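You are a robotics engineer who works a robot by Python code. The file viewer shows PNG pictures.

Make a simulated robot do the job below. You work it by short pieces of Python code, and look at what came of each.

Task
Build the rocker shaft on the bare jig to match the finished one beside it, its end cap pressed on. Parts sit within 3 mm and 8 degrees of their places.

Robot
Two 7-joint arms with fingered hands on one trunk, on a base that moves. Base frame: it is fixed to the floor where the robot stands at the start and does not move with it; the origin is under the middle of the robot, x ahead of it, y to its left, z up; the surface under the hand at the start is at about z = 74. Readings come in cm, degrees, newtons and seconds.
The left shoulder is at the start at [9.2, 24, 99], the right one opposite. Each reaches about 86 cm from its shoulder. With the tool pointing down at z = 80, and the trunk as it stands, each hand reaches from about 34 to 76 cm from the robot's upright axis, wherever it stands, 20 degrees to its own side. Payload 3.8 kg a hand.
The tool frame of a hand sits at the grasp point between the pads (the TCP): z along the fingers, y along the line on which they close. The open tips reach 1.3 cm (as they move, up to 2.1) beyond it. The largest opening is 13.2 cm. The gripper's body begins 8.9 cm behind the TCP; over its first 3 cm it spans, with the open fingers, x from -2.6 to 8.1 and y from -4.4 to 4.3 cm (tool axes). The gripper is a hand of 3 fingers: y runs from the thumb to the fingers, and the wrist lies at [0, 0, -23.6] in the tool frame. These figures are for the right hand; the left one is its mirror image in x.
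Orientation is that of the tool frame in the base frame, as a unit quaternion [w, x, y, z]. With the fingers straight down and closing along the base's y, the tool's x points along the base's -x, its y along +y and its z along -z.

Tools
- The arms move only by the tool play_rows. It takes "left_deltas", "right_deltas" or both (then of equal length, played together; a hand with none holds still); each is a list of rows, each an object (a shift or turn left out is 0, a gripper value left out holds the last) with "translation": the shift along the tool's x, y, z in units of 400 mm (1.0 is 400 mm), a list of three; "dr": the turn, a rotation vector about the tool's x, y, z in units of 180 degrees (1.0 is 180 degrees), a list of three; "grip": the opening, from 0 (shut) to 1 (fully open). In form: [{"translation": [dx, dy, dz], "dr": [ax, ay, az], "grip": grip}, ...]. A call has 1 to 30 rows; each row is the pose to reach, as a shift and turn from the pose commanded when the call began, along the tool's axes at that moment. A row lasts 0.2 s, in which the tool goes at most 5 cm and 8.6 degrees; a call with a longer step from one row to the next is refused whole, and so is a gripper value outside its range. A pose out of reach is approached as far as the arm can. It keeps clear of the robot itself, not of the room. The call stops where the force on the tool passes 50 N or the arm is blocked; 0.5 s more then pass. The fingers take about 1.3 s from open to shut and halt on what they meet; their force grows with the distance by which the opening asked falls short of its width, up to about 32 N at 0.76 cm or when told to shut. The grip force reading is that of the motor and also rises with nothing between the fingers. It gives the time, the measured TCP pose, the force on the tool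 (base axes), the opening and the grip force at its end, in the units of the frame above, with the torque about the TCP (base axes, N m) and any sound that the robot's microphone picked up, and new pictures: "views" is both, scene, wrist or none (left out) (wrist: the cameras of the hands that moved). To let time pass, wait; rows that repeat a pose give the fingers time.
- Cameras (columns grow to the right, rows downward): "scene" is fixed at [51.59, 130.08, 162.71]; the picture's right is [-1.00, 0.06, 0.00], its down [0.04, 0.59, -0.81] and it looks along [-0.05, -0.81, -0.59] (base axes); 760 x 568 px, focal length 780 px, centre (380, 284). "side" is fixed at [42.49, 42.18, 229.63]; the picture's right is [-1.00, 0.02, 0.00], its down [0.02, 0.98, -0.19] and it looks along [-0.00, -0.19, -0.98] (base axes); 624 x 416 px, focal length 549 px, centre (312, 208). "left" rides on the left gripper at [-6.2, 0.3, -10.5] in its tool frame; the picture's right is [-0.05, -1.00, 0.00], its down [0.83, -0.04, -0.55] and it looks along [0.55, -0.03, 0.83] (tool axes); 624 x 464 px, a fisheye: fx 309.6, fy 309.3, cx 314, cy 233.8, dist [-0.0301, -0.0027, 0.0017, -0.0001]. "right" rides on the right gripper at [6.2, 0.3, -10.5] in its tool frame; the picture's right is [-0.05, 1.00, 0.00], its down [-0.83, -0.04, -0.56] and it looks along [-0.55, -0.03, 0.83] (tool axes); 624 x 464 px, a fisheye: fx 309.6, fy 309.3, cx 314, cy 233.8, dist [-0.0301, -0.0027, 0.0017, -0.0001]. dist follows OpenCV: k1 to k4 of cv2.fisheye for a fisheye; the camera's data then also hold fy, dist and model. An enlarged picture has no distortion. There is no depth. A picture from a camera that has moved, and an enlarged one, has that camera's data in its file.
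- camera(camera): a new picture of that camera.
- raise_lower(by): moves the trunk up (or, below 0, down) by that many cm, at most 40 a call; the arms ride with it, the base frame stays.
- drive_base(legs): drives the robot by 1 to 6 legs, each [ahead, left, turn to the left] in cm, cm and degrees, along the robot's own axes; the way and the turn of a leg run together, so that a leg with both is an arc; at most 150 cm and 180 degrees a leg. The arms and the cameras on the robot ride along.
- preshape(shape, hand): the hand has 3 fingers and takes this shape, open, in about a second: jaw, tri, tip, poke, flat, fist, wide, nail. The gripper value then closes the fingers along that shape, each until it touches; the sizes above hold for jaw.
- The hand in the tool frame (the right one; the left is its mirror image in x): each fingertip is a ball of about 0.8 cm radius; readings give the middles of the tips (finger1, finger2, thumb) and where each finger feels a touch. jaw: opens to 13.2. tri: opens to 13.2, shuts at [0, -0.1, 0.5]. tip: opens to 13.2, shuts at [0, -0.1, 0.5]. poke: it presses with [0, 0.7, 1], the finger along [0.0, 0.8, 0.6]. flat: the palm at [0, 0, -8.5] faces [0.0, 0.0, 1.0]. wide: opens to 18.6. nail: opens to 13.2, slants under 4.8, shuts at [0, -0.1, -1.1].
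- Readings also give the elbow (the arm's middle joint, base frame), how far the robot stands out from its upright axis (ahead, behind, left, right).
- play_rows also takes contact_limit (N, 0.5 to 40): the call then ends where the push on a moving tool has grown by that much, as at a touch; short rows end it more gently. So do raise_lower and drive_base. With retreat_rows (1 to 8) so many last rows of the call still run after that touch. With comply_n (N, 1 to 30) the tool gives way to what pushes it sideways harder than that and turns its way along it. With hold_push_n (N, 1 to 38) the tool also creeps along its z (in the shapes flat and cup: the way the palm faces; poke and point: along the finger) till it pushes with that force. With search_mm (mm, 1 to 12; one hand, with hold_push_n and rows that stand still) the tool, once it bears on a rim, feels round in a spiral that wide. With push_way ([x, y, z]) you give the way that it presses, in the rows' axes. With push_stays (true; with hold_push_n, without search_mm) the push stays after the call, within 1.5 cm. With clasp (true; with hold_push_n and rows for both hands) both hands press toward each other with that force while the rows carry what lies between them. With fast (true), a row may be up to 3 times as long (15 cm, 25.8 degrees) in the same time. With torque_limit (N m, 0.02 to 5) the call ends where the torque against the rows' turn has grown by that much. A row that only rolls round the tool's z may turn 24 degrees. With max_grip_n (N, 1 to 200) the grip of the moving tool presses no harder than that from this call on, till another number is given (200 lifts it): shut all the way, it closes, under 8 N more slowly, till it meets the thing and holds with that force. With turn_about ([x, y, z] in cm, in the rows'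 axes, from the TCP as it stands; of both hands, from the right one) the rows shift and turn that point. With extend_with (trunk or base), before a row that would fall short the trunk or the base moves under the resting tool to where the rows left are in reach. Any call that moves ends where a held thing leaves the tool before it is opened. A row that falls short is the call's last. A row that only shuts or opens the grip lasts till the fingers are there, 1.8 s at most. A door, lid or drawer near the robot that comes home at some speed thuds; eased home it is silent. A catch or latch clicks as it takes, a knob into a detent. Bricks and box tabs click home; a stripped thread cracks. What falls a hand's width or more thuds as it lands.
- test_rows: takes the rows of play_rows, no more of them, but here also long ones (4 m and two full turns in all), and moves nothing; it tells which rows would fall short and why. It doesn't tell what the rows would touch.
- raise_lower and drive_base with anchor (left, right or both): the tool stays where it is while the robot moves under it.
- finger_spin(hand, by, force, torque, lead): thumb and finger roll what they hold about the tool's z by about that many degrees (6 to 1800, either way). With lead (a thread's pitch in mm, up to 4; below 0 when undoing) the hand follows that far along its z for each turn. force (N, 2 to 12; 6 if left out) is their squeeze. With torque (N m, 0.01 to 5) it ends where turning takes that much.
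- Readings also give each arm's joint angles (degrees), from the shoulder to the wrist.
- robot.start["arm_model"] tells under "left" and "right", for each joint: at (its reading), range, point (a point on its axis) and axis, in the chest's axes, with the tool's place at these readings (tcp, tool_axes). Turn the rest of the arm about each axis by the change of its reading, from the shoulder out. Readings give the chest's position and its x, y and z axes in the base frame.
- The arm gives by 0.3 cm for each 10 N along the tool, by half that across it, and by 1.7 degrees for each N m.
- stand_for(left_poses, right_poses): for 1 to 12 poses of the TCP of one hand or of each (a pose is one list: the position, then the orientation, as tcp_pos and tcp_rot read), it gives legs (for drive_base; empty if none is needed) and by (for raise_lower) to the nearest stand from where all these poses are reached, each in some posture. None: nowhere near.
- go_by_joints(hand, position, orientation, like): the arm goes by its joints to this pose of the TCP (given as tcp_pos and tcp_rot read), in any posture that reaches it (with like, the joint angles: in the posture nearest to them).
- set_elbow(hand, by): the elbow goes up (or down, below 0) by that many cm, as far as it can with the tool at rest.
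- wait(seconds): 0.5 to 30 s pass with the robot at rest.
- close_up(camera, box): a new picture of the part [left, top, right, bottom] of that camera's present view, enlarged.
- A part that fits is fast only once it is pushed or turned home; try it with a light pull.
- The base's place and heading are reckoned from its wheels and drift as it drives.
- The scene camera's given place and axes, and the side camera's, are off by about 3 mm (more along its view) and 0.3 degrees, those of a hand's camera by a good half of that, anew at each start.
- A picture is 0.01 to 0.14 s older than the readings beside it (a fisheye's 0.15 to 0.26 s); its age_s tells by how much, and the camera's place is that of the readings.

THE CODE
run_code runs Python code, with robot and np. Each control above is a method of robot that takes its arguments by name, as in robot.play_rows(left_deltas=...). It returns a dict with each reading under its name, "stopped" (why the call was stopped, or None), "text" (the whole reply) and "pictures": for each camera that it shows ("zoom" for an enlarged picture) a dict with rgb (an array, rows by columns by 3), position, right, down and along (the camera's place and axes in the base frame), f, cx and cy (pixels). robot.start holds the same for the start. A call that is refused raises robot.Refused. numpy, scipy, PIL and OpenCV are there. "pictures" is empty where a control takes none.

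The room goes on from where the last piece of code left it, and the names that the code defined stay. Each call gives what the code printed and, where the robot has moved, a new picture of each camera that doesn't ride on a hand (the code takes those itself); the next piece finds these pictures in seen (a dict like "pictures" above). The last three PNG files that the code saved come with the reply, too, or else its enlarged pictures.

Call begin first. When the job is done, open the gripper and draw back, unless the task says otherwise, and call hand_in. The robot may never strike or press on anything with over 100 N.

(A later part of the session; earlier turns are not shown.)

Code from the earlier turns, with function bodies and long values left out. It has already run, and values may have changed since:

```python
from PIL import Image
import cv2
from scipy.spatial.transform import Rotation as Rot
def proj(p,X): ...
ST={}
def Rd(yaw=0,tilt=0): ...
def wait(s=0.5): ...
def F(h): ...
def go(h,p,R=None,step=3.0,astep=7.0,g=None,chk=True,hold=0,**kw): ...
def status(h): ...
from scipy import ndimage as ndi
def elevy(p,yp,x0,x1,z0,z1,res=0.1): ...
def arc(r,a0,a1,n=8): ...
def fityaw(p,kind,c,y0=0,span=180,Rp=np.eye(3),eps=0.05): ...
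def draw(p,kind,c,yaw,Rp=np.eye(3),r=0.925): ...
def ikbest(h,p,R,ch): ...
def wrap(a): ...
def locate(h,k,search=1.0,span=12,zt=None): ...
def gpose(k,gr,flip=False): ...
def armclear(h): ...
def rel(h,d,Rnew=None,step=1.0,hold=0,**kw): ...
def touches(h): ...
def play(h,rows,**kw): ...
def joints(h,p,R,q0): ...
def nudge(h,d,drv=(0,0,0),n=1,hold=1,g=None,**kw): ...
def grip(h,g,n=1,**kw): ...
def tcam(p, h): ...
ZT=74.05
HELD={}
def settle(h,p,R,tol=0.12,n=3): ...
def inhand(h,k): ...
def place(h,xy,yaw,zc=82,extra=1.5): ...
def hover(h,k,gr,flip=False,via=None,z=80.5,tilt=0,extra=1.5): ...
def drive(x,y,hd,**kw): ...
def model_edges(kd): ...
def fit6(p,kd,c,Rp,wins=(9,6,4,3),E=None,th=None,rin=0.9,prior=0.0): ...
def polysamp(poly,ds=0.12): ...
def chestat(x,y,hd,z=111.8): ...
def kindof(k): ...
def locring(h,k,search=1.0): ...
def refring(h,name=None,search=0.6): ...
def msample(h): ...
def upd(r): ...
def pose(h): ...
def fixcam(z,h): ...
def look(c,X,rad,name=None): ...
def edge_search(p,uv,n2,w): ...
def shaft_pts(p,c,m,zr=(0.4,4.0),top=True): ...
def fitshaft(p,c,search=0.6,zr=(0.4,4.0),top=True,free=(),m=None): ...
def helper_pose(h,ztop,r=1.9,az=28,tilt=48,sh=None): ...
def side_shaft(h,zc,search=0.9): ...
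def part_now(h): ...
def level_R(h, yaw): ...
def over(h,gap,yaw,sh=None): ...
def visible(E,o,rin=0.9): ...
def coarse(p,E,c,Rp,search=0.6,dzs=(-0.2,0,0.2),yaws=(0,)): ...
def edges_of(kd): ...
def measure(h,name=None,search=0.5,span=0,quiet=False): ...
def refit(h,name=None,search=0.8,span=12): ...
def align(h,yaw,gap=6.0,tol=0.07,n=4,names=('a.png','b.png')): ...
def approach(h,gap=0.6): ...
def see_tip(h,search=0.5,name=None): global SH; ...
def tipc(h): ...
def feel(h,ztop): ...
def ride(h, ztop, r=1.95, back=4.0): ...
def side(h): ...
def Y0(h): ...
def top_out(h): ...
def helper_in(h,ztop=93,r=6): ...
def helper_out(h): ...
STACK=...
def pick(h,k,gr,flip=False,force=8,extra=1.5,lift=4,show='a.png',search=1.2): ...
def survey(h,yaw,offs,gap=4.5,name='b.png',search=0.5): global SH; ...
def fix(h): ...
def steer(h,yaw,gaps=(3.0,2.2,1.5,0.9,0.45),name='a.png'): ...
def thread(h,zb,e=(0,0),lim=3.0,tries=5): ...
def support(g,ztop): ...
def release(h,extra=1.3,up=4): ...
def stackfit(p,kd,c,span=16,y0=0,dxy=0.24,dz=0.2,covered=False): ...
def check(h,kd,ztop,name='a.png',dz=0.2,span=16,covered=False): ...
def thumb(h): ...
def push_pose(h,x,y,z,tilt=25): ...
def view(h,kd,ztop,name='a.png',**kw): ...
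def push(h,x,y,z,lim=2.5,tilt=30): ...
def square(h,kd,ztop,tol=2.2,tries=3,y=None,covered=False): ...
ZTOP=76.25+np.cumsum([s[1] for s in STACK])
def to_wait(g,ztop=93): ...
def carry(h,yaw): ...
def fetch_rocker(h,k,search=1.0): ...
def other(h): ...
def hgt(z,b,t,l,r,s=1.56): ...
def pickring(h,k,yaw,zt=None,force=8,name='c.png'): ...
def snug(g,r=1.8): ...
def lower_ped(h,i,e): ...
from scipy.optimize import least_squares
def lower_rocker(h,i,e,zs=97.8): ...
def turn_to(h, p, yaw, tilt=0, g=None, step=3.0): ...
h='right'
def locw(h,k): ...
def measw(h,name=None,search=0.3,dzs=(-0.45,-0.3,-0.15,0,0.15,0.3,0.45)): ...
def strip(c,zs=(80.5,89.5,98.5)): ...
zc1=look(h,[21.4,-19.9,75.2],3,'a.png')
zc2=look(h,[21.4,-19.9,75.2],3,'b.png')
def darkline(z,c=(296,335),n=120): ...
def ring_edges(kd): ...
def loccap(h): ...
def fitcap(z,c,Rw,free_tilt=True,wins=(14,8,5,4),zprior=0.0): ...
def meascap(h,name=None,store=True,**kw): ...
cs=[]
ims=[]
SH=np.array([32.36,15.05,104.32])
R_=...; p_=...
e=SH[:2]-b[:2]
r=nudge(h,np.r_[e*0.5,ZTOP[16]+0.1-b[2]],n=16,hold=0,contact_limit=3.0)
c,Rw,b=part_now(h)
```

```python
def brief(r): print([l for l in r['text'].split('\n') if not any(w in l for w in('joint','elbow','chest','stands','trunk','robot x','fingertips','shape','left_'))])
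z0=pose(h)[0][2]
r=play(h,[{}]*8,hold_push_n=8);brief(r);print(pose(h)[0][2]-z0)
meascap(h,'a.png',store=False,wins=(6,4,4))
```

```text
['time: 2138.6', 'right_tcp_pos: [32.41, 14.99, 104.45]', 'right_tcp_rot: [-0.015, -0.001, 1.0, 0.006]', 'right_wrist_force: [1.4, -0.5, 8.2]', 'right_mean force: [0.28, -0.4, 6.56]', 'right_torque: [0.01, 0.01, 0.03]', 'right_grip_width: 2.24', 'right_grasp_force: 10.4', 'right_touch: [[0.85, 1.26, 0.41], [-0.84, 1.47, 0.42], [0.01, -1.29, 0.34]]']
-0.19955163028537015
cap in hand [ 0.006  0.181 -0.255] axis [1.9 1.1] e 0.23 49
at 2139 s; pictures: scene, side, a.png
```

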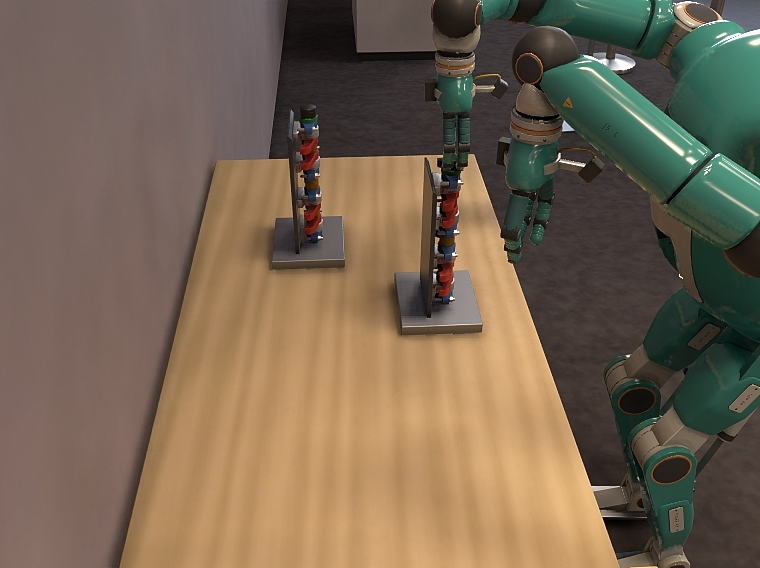

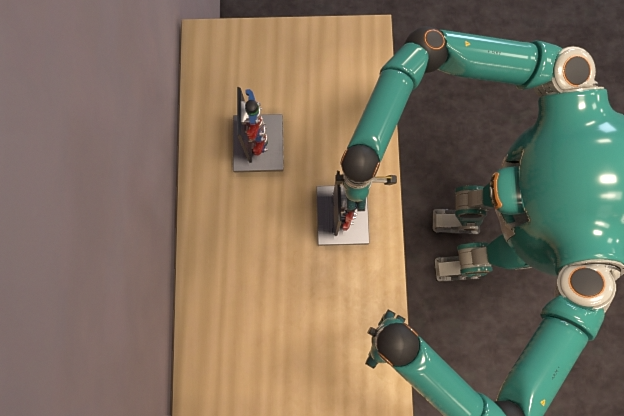

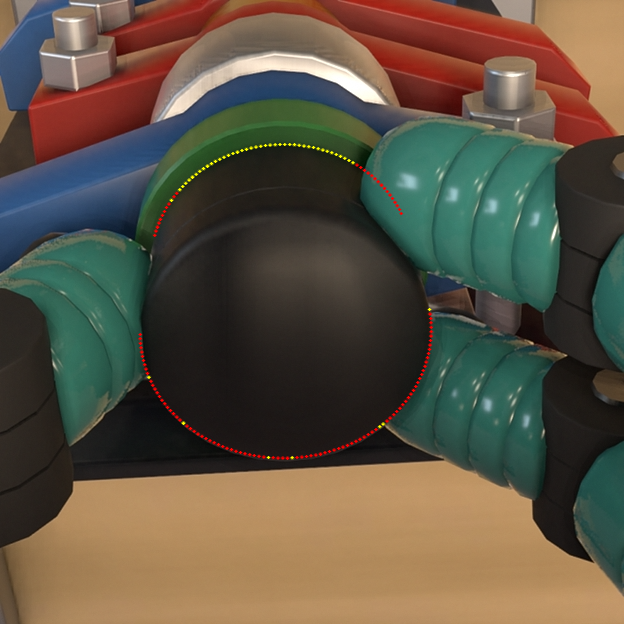

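```python
nudge(h,[0,0,0.15]);grip(h,4.2/13.2,3);HELD.pop(h);nudge(h,[0,0,5],n=5);wait(.5)
z_before=look('scene',[32.4,15,103.6],3,'a.png');z_master=look('scene',[56.7,-7.45,103.6],3,'b.png')
grip(h,0,3,max_grip_n=20);wait(.5);print(ST[h+'_fingertips'],ST[h+'_grasp_force']);status(h)
look(h,[32.36,15.05,104],3,'c.png')
```

```text
SOUND: heard: snap
[[1.25, 0.32, 0.36], [-1.25, 0.3, 0.38], [-0.01, -0.07, 0.17]] 19.3
right [ 32.49  14.9  109.28] yaw 0.34 z [-0.03   0.008 -1.   ] F [-0.26  0.7   0.2 ] w 0.0 gf 19.3 q [120.1, 34.3, -69.4, 69.3, 104.6, -103.2, -26.1]
at 2146 s; pictures: scene, side, a.png, b.png, c.png
```

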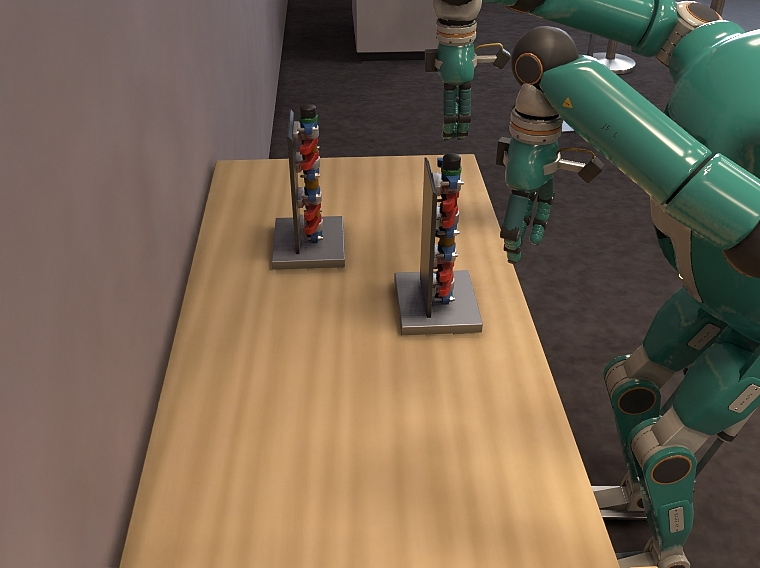

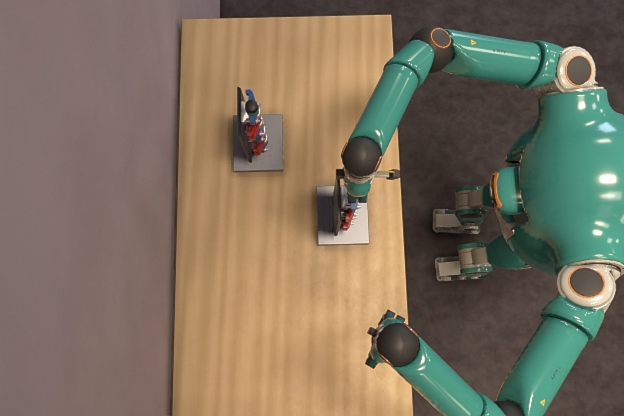

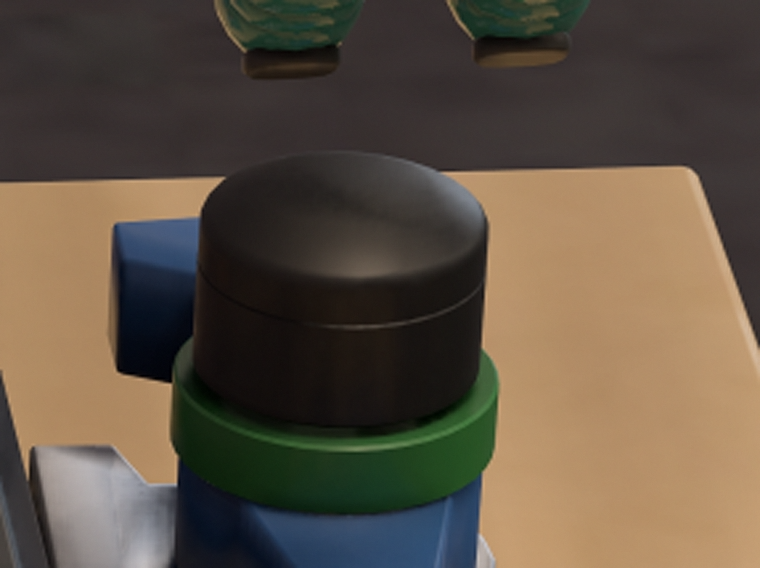

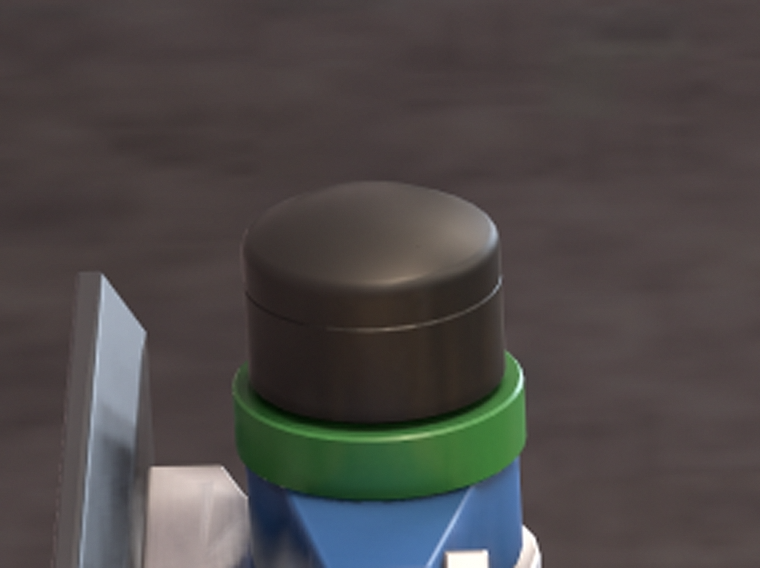

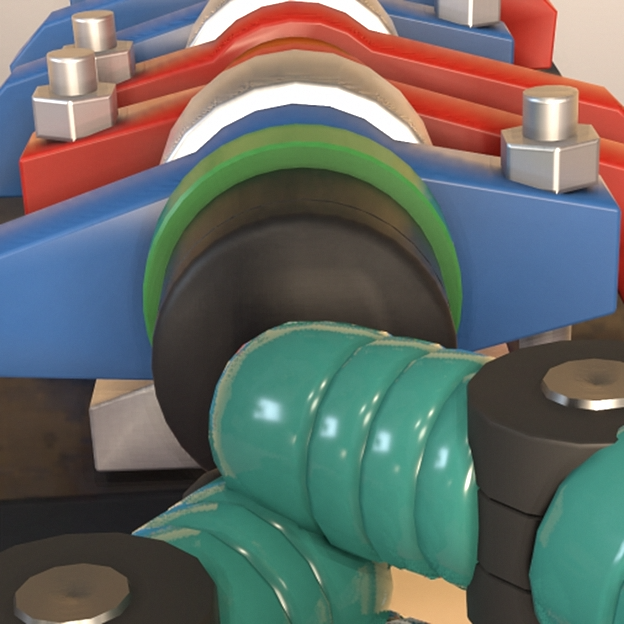

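```python
go(h,[SH[0],SH[1]-0.1,107.8],Rd(0),hold=1);fix(h)
e=np.array([SH[0],SH[1]-0.1])-pose(h)[0][:2];print(e)
r=nudge(h,np.r_[e*0.6,-2.2],n=14,hold=0,contact_limit=3.0);wait(.5);status(h);print(ST.get(h+'_touch'))
assert r['stopped'] and 105.7<pose(h)[0][2]<106.9
z0=pose(h)[0][2]
r=play(h,[{}]*10,hold_push_n=20);brief(r);print(pose(h)[0][2]-z0)
wait(.5);print(F(h))
nudge(h,[0,0,1.0],n=5);nudge(h,[0,0,3],n=3);wait(.5)
z_after=look('scene',[32.4,15,103.6],3,'a.png')
```

```text
[-0.029 -0.002]
STOPPED stopped in row 11 (right hand): the force on the tool changed by as much as was asked; the [ 32.26  14.9  106.31] [-0.5 -1.1  0.4]
right [ 32.27  14.9  106.31] yaw -0.00 z [-0.002  0.    -1.   ] F [ 0.29 -0.55  0.48] w 0.0 gf 20.0 q [117.4, 35.0, -70.2, 74.4, 101.8, -100.1, -23.2]
None
['time: 2153.1', 'right_tcp_pos: [32.25, 14.92, 106.27]', 'right_tcp_rot: [0.003, 0.002, 1.0, 0.001]', 'right_wrist_force: [2.1, -1.6, 18.9]', 'right_mean force: [1.4, -1.0, 17.98]', 'right_torque: [-0.01, 0.0, 0.03]', 'right_grip_width: 0.0', 'right_grasp_force: 19.7']
-0.04000000000000625
[ 1.78 -1.26 19.43]
at 2156 s; pictures: scene, side, a.png
```

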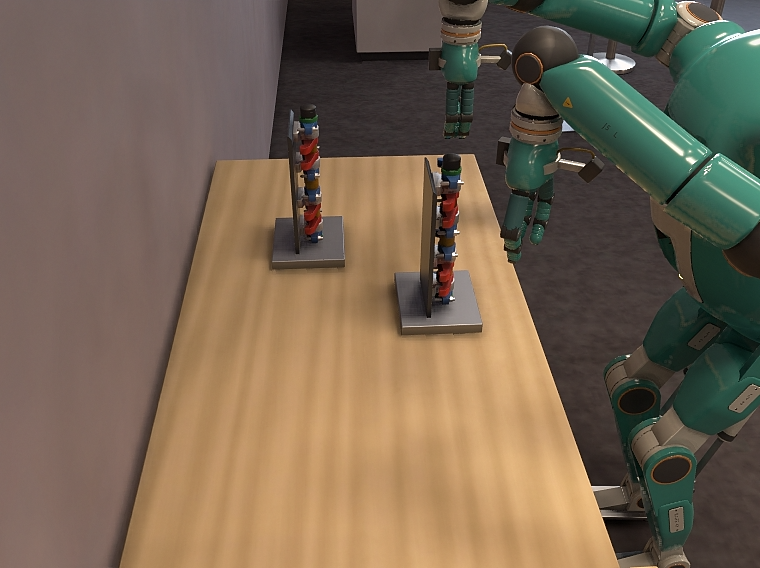

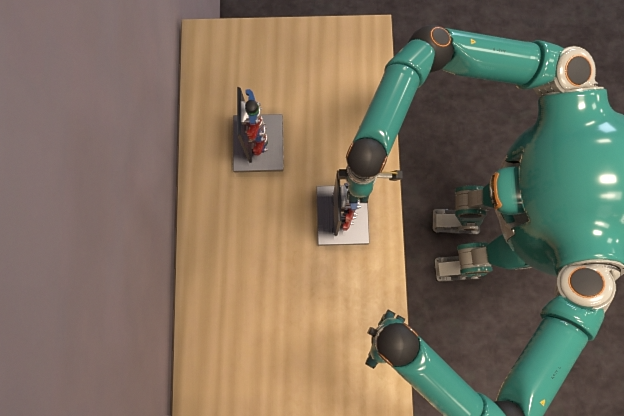

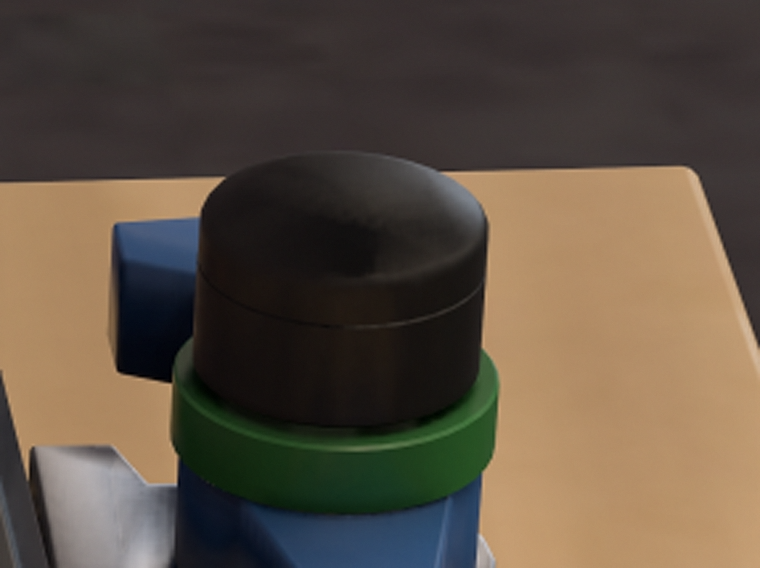

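```python
grip(h,4.4/13.2,3)
go(h,[SH[0],SH[1]-0.19,107.3],Rd(0),hold=1);fix(h)
e=np.array([SH[0],SH[1]-0.19])-pose(h)[0][:2];print(e)
r=nudge(h,np.r_[e*0.6,104.8-pose(h)[0][2]],n=10,hold=1,contact_limit=3.0);fix(h);status(h)
grip(h,0,3,max_grip_n=4);wait(.7);status(h);print(ST.get(h+'_touch'))
z0=pose(h)[0][2];f0=F(h)
r=nudge(h,[0,0,0.5],n=20,hold=0,contact_limit=2.0);brief(r);wait(.7);print('rose',pose(h)[0][2]-z0,'F',F(h),'before',f0)
z_pull=look('scene',[32.4,15,103.6],3,'a.png');look(h,[32.36,15.05,104.6],3,'b.png')
```

```text
[-0.06   0.059]
right [ 32.315  14.886 104.957] yaw -0.11 z [ 0.  0. -1.] F [-0.01 -0.03 -0.08] w 4.43 gf 0.1 q [115.4, 34.8, -69.3, 75.2, 100.0, -99.7, -22.8]
right [ 32.43  14.84 105.  ] yaw -0.11 z [ 0.  0. -1.] F [0.26 0.75 1.72] w 2.26 gf 3.8 q [115.4, 34.7, -69.3, 75.2, 100.0, -99.7, -22.8]
[[0.76, 1.39, 0.7], [-0.78, 1.37, 0.69], [0.03, -1.39, 0.47]]
STOPPED stopped in row 9 (right hand): the force on the tool changed by as much as was asked; the  [ 32.42  15.02 105.11] [-0.7  0.3 -0.8]
['time: 2167.1', 'right_tcp_pos: [32.42, 15.02, 105.11]', 'right_tcp_rot: [0.0, 0.001, 1.0, 0.0]', 'right_wrist_force: [-0.7, 0.3, -0.8]', 'right_torque: [0.02, 0.0, -0.02]', 'right_grip_width: 2.22', 'right_grasp_force: 4.3', 'right_touch: [[0.83, 1.33, 0.68], [-0.77, 1.38, 0.7], [0.04, -1.38, 0.57]]', "stopped in row 9 (right hand): the force on the tool changed by as much as was asked; the commanded pose now lies on the row's line, as far along as the tool got"]
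rose 0.10999999999999943 F [ 0.14  0.37 -0.55] before [0.26 0.75 1.72]
at 2168 s; pictures: scene, side, a.png, b.png
```

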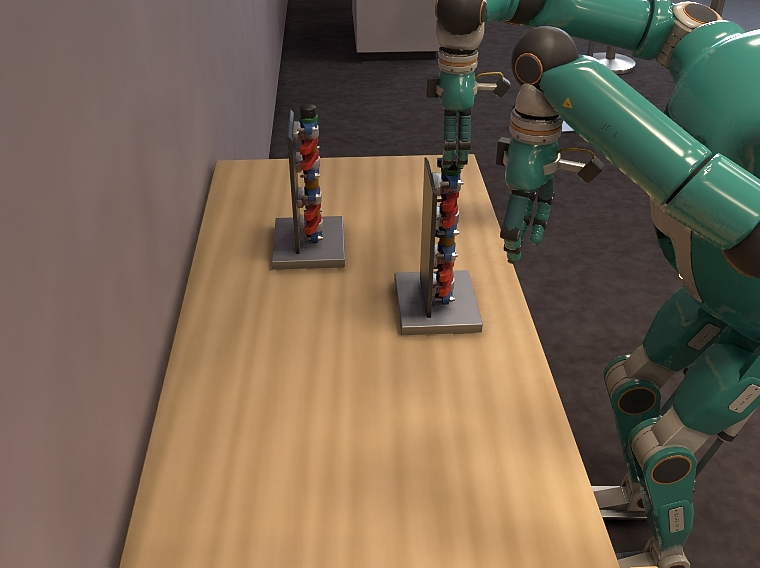

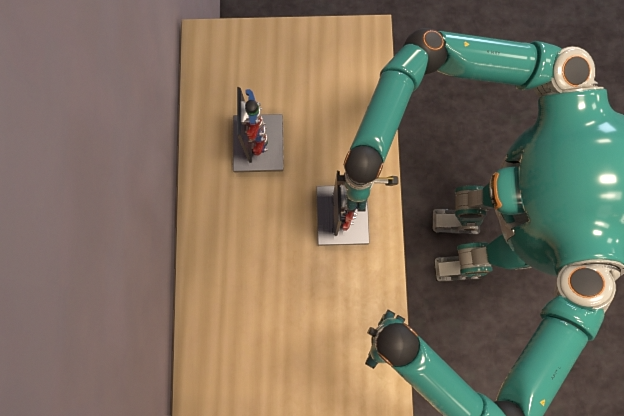

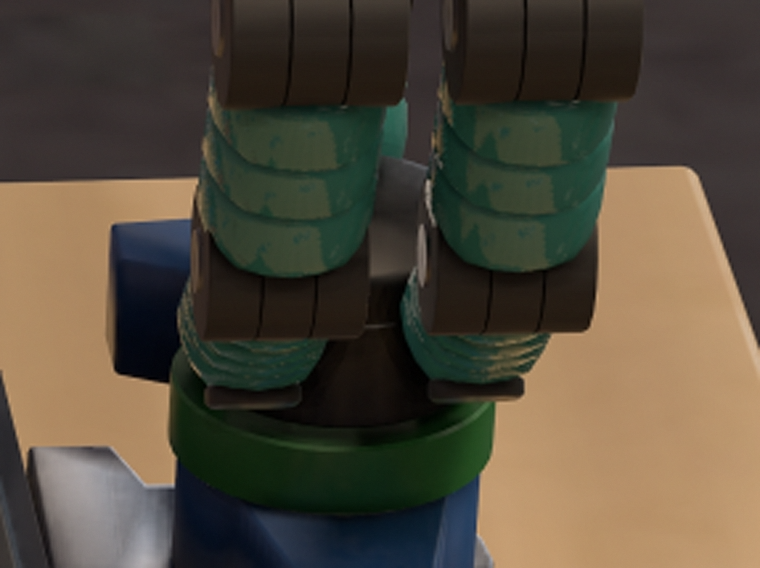

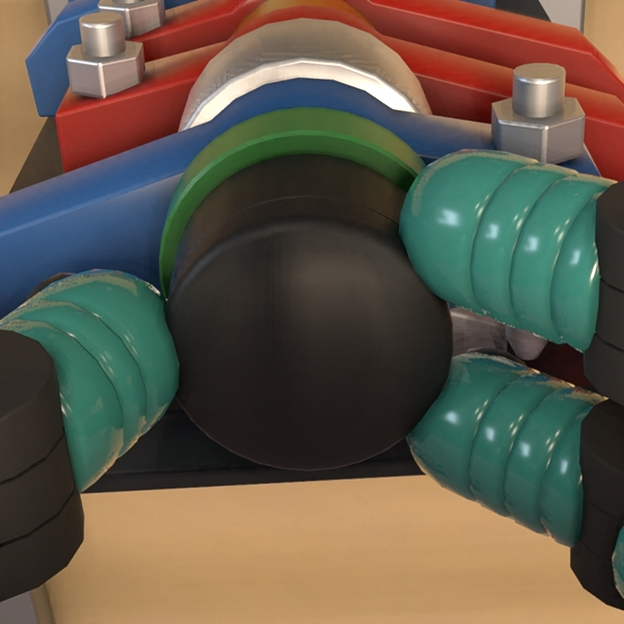

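```python
r=nudge(h,[0,0,0.45],n=18,hold=0,contact_limit=2.5);brief(r);wait(.5);print('rose',pose(h)[0][2]-z0,'F',F(h))
z_pull=look('scene',[32.4,15,103.6],3,'a.png');look(h,[32.36,15.05,104.6],3,'b.png')
```

```text
['time: 2171.5', 'right_tcp_pos: [32.45, 14.97, 105.39]', 'right_tcp_rot: [-0.001, 0.001, 1.0, 0.0]', 'right_wrist_force: [0.1, 0.2, -2.0]', 'right_torque: [0.01, 0.03, 0.03]', 'right_grip_width: 2.14', 'right_grasp_force: 3.6', 'right_touch: [[0.79, 1.23, 0.68], [-0.76, 1.27, 0.71], [0.01, -1.26, 0.57]]']
rose 0.4099999999999966 F [ 0.24  0.34 -1.78]
at 2172 s; pictures: scene, side, a.png, b.png
```

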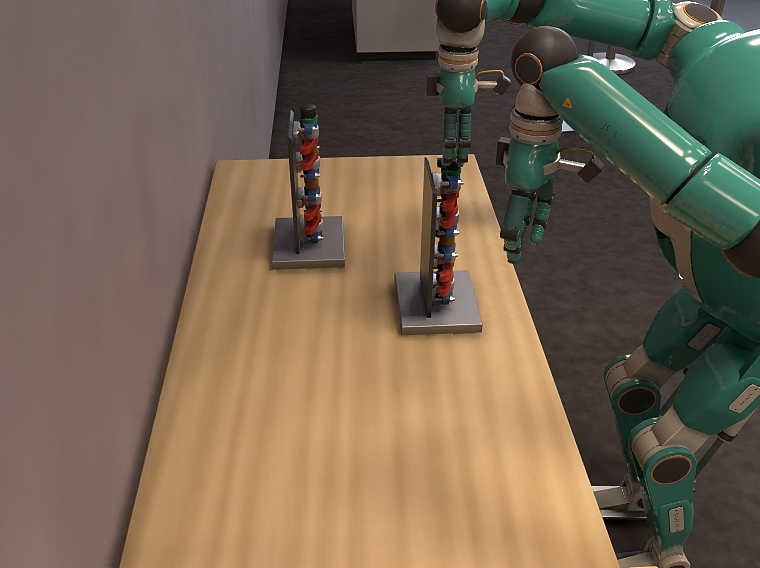

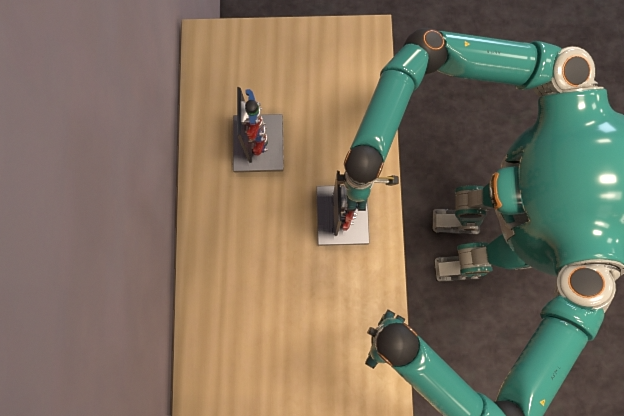

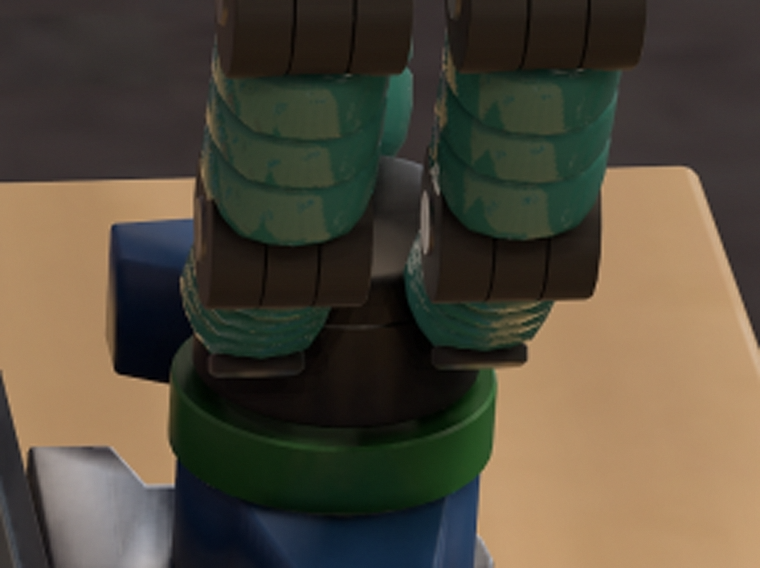

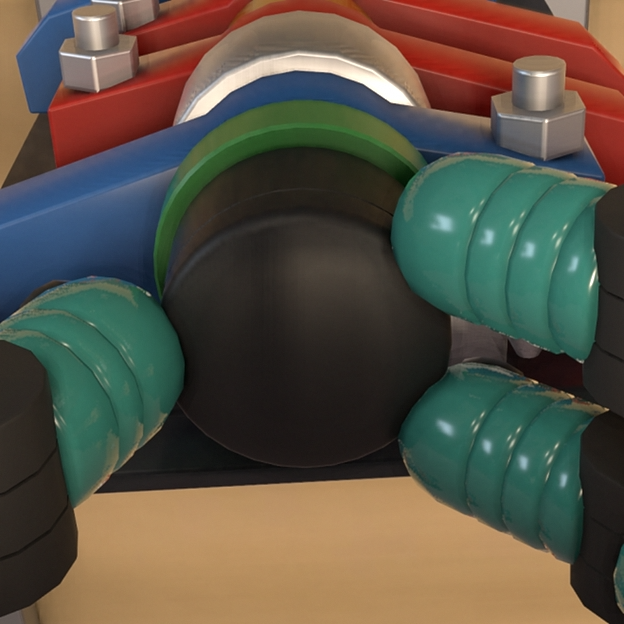

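```python
grip(h,4.4/13.2,3,max_grip_n=8);nudge(h,[0,0,5],n=5)
go(h,[24,17,111],Rd(0,20),g=0.73)
res={};ims=[]
for i in(15,13,11,9,7,5,3,1):
    y,zz,im=view(h,STACK[i][0],ZTOP[i],None,covered=True,dz=0.4,span=10);res[i]=(y,zz-ZTOP[i]);ims.append(cv2.resize(im,(416,416)))
    if i in(15,11,7,3): check(h,'ped',ZTOP[i-1],None,covered=True,dz=0.4,span=6)
print(res)
Image.fromarray(np.vstack([np.hstack(ims[0:2]),np.hstack(ims[2:4])])).save('a.png');Image.fromarray(np.vstack([np.hstack(ims[4:6]),np.hstack(ims[6:8])])).save('b.png')
```

```text
blue yaw 1.5 shift [-0.2   0.12  0.13] s 1.52
ped yaw -3.0 shift [ 0.2  -0.18 -0.32] s 1.32
red yaw -1.75 shift [-0.06  0.1   0.22] s 1.64
red yaw 0.0 shift [-0.06 -0.02  0.22] s 1.62
ped yaw 5.25 shift [-0.24 -0.22 -0.03] s 1.06
blue yaw 0.0 shift [-0.3   0.12  0.24] s 1.55
blue yaw -1.0 shift [-0.06  0.16  0.11] s 1.63
ped yaw 0.5 shift [-0.12 -0.28  0.46] s 1.01
red yaw -0.25 shift [-0.16  0.1   0.21] s 1.79
red yaw 0.25 shift [-0.22  0.1   0.3 ] s 1.66
ped yaw 6.25 shift [-0.22 -0.2  -0.16] s 0.94
blue yaw 0.0 shift [-0.14  0.1   0.08] s 1.50
{15: (np.float64(1.5), np.float64(0.12999999999999545)), 13: (np.float64(-1.75), np.float64(0.21999999999999886)), 11: (np.float64(0.0), np.float64(0.21999999999999886)), 9: (np.float64(0.0), np.float64(0.23999999999999488)), 7: (np.float64(-1.0), np.float64(0.10999999999999943)), 5: (np.float64(-0.25), np.float64(0.20999999999999375)), 3: (np.float64(0.25), np.float64(0.29999999999999716)), 1: (np.float64(0.0), np.float64(0.0799999999999983))}
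at 2190 s; pictures: scene, side, a.png, b.png
```

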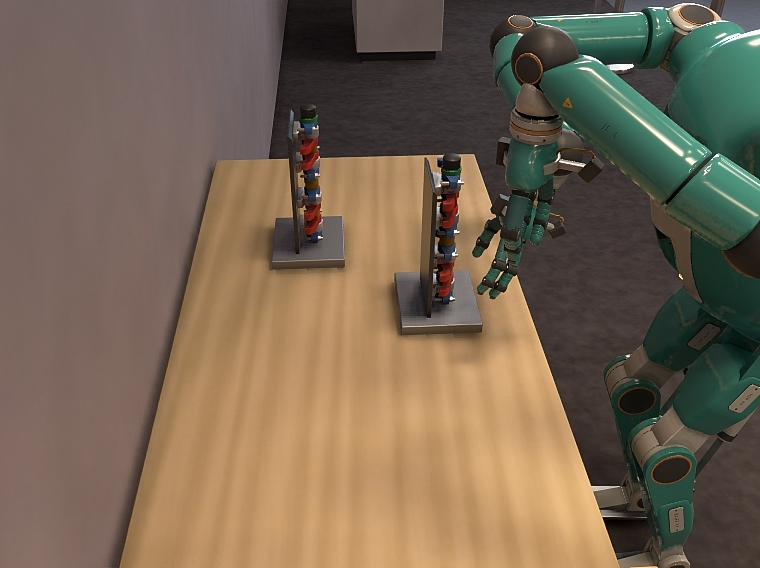

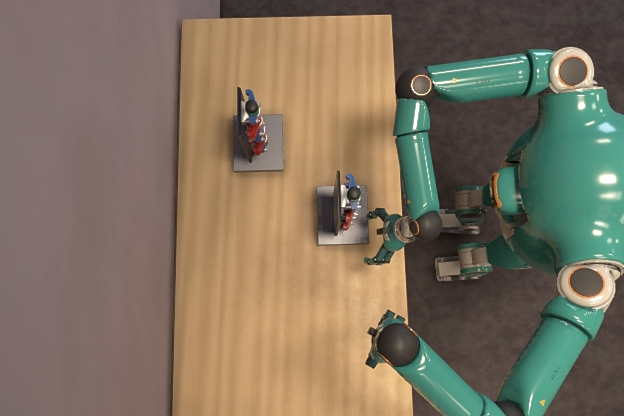

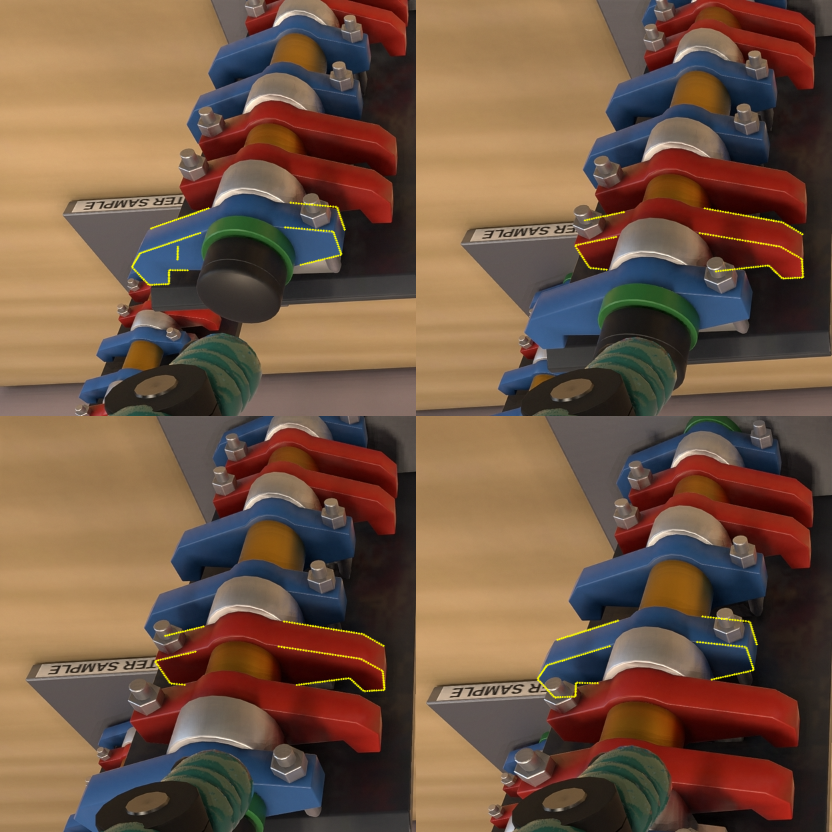

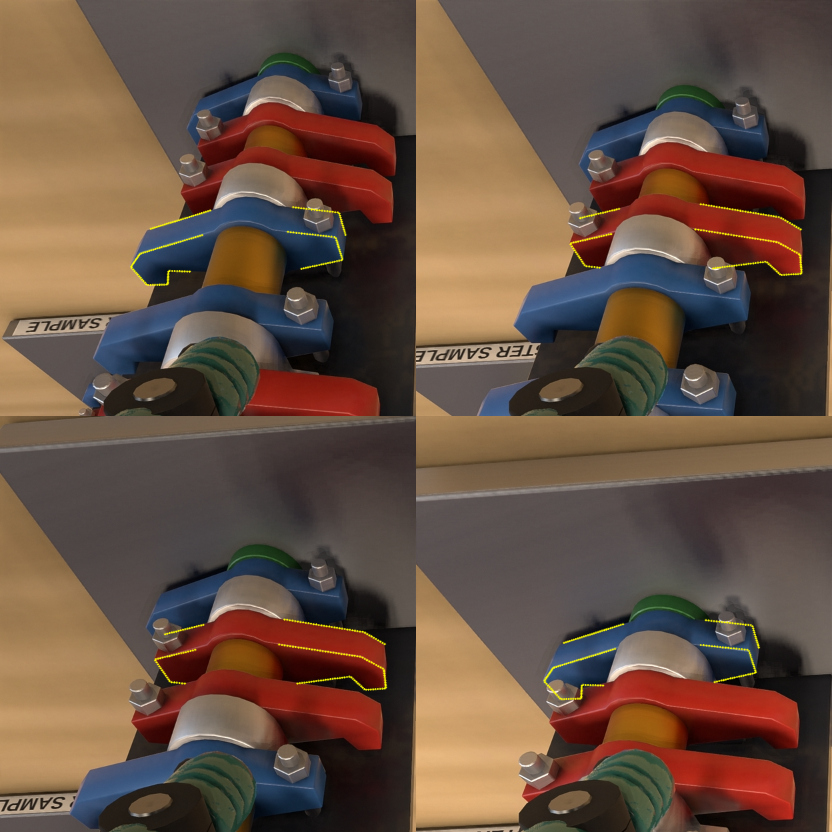

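```python
nudge(h,[-3,-3,2],n=3);go(h,[23,0,100],Rd(0,15),g=0.73);go(h,[34,-6,108],Rd(0,25))
SHb=SH.copy();MS=np.array([56.7,-7.45,104.32])
def mcheck(kd,ztop,c0,dxy=0.6):
    c=np.r_[c0[:2],ztop];z=look(h,c,6.5);s,y,d,U=stackfit(z,kd,c,span=10,dxy=dxy,dz=0.4,covered=True)
    c=c+d*[1,1,0];s,y,d,U=stackfit(z,kd,c,span=10,dxy=0.24,dz=0.4,covered=True);im=z['rgb'].copy()
    for u,v in U: cv2.circle(im,(int(u*4-2),int(v*4-2)),4,(255,255,0),-1,cv2.LINE_AA,2)
    print(kd,'yaw',y,'at',(c+d).round(2),'dz %.2f'%d[2],'s %.2f'%s);return c+d,cv2.resize(im,(416,416))
ims=[]
for zt,idx in((110,(15,13)),(103,(11,9)),(97,(7,5))):
    go(h,[49,-3,zt],Rd(0,25),hold=1,step=2);wait(.5);print(armclear(h))
    for i in idx:
        c,im=mcheck(STACK[i][0],ZTOP[i],MS,0.3);ims.append(im)
Image.fromarray(np.vstack([np.hstack(ims[0:3]),np.hstack(ims[3:6])])).save('a.png')
```

```text
{'bare': 17.1, 'master': 12.5, 'table': 40.5, 'wall': 32.7, 'shaft': 20.1}
blue yaw 1.5 at [ 56.84  -6.85 102.04] dz -0.21 s 1.52
red yaw -0.25 at [56.54 -6.79 99.03] dz -0.02 s 1.43
{'bare': 12.2, 'master': 7.3, 'table': 33.4, 'wall': 32.7, 'shaft': 16.6}
red yaw 0.25 at [56.82 -6.81 95.69] dz -0.16 s 1.54
blue yaw 1.5 at [56.86 -6.81 92.44] dz -0.21 s 1.52
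{'bare': 9.7, 'master': 5.1, 'table': 27.6, 'wall': 32.7, 'shaft': 15.2}
blue yaw 1.5 at [56.86 -6.79 88.  ] dz -0.05 s 1.57
red yaw 0.0 at [56.58 -6.79 85.03] dz 0.18 s 1.39
at 2200 s; pictures: scene, side, a.png
```

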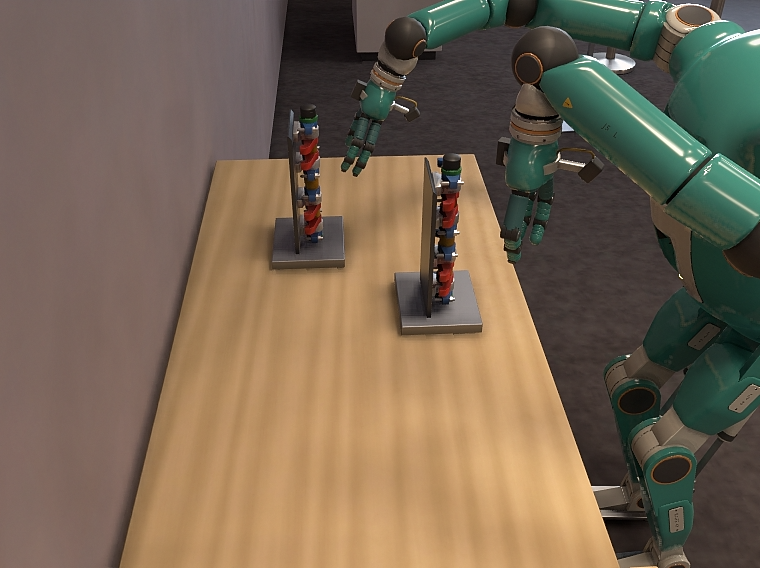

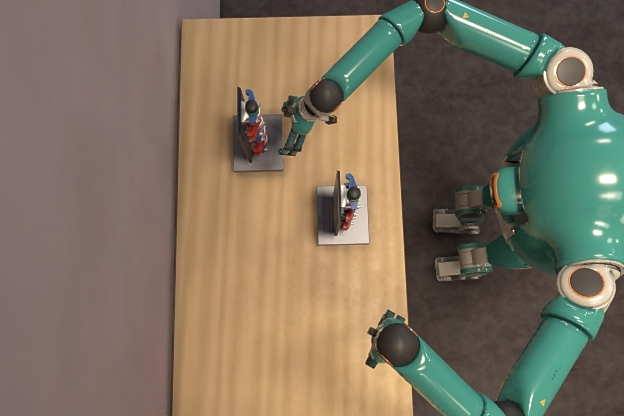

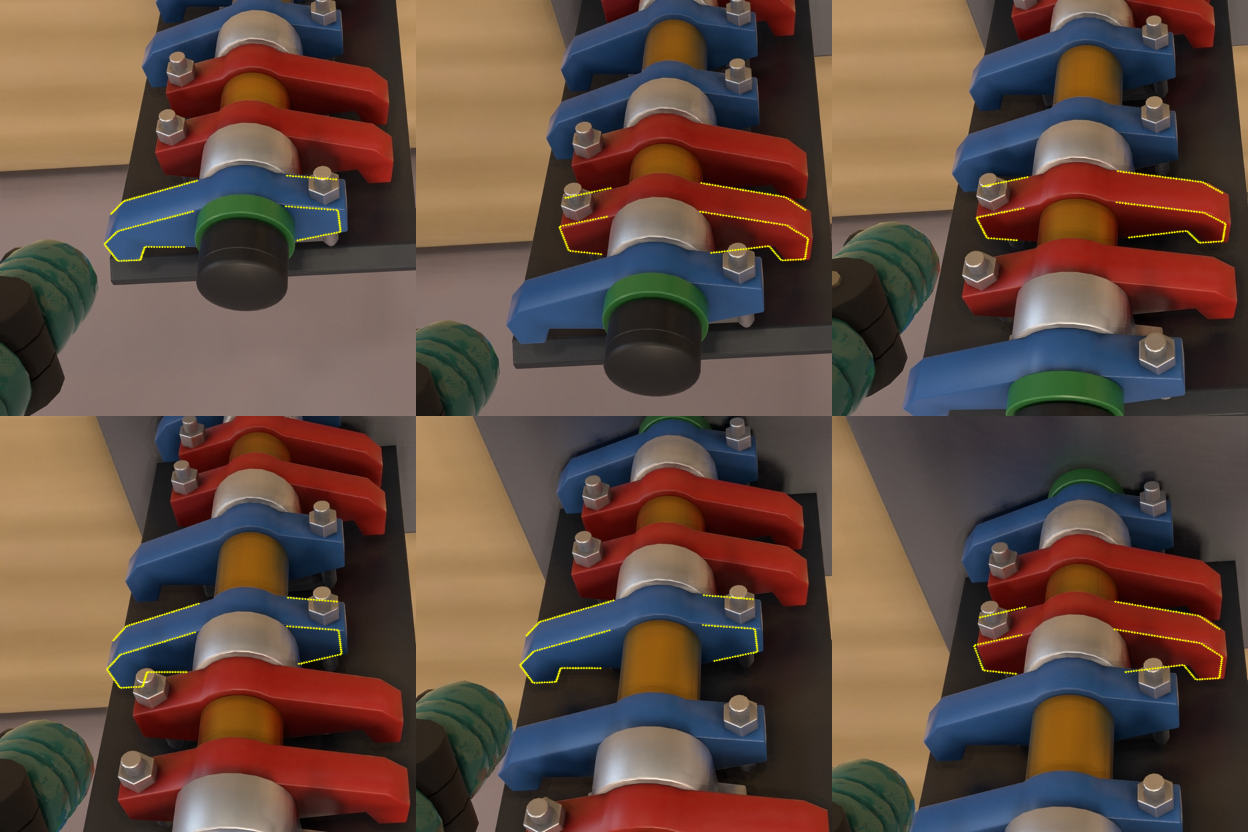

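```python
go(h,[40,-8,102],Rd(0,20));go(h,[22,-16,104],Rd(0),g=1.0)
go('left',[20,50,106],Rd(170),g=1.0);wait(2)
status('left');status('right')
A=look('scene',[32.4,15,91],17)['rgb'];B=look('scene',[56.7,-6.8,91],17)['rgb']
Image.fromarray(np.hstack([B[:,230:530],A[:,230:530]])).save('a.png')
ims=[look('scene',[34.2,15.5,ZTOP[i]-0.9],3)['rgb'][:,130:630] for i in(14,10,6,2)]
Image.fromarray(cv2.resize(np.hstack(ims),None,fx=.6,fy=.6,interpolation=cv2.INTER_AREA)).save('b.png')
Image.fromarray(np.hstack([look('scene',[56.7,-6.8,103.4],3.2)['rgb'][:,130:630],look('scene',[32.4,15,103.4],3.2)['rgb'][:,130:630]])).save('c.png')
```

```text
left [ 20.19  50.07 105.95] yaw 170.13 z [ 0.002 -0.    -1.   ] F [ 0.11 -0.07 -0.09] w 13.04 gf 0.1 q [86.0, 96.9, -46.5, 115.5, 109.5, -101.3, -55.5]
right [ 21.99 -15.82 103.88] yaw -0.00 z [-0.004  0.    -1.   ] F [-0.18  0.07 -0.12] w 13.18 gf 0.0 q [108.1, 92.5, -74.5, 116.5, 109.3, -92.8, -41.0]
at 2206 s; pictures: scene, side, a.png, b.png, c.png
```

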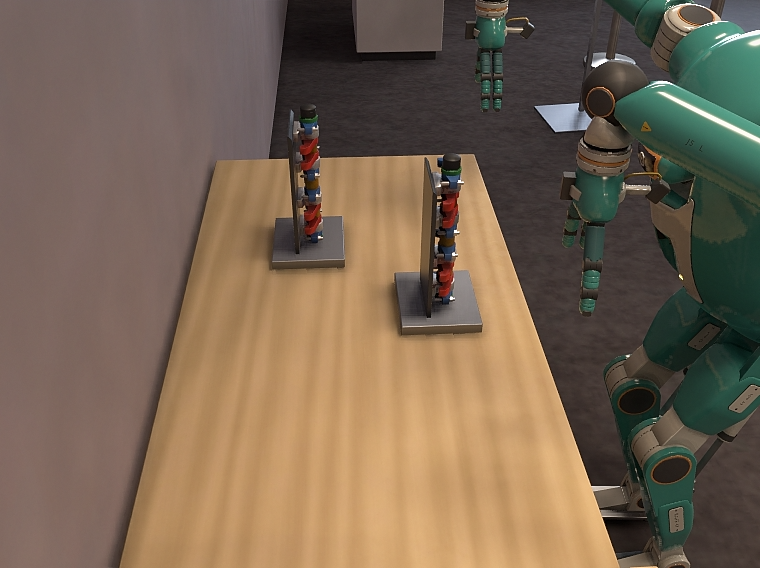

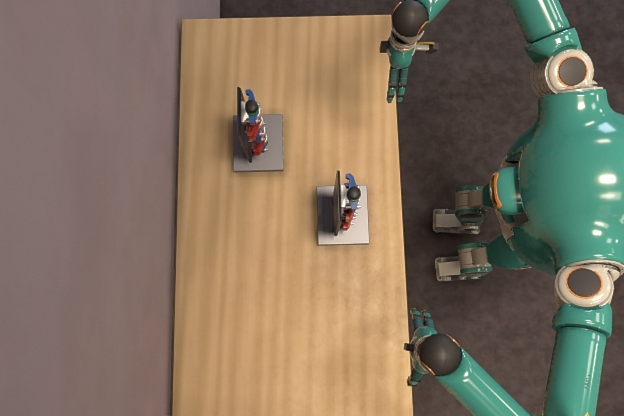

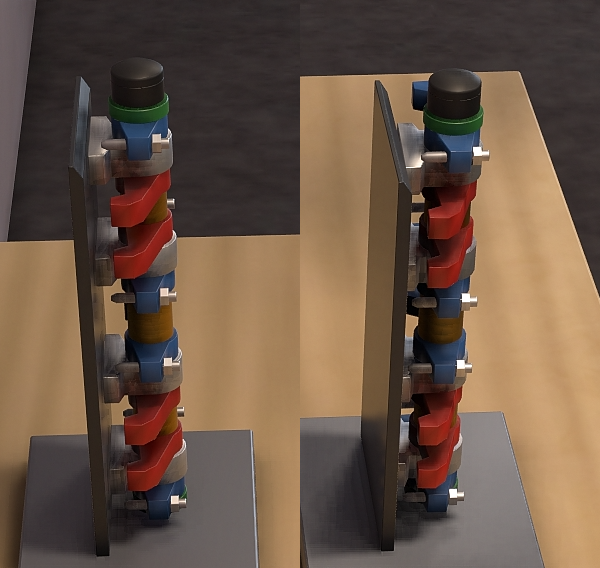

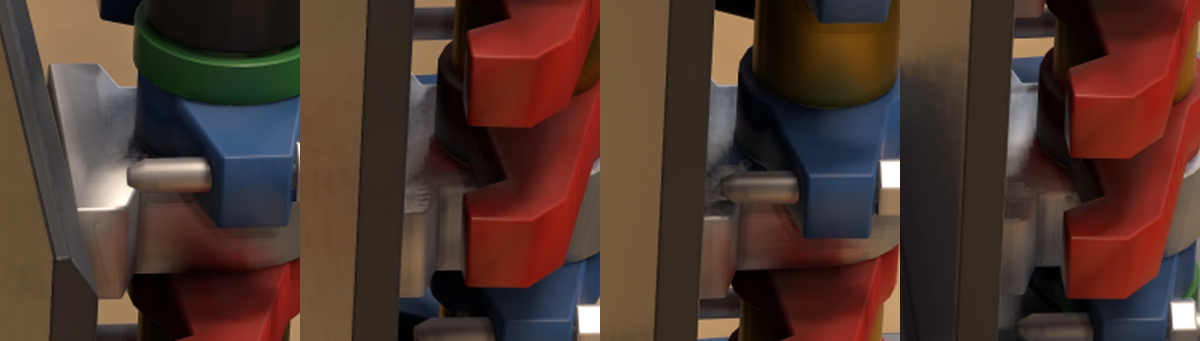

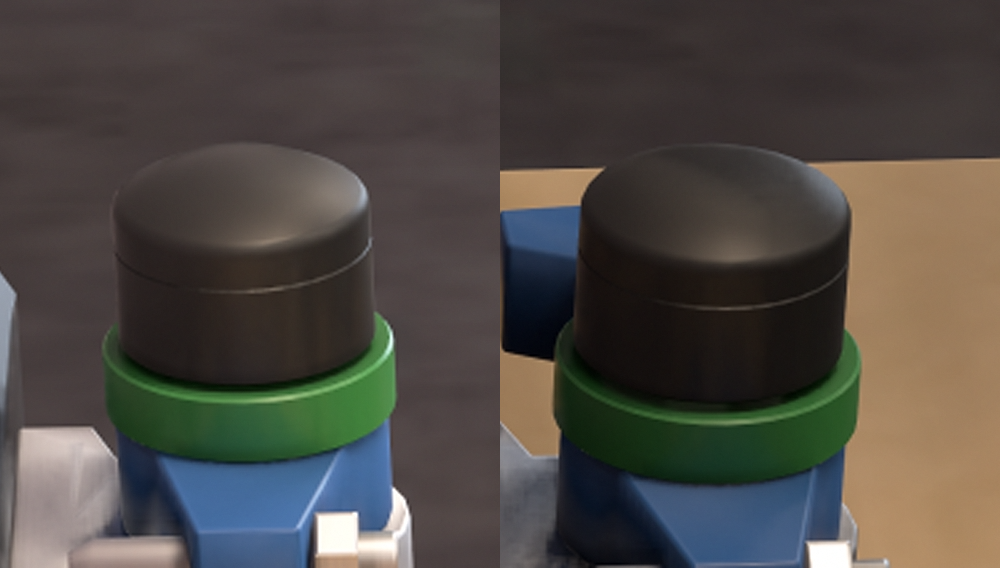

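Request:
hand_in()

```text
Handed in.
```

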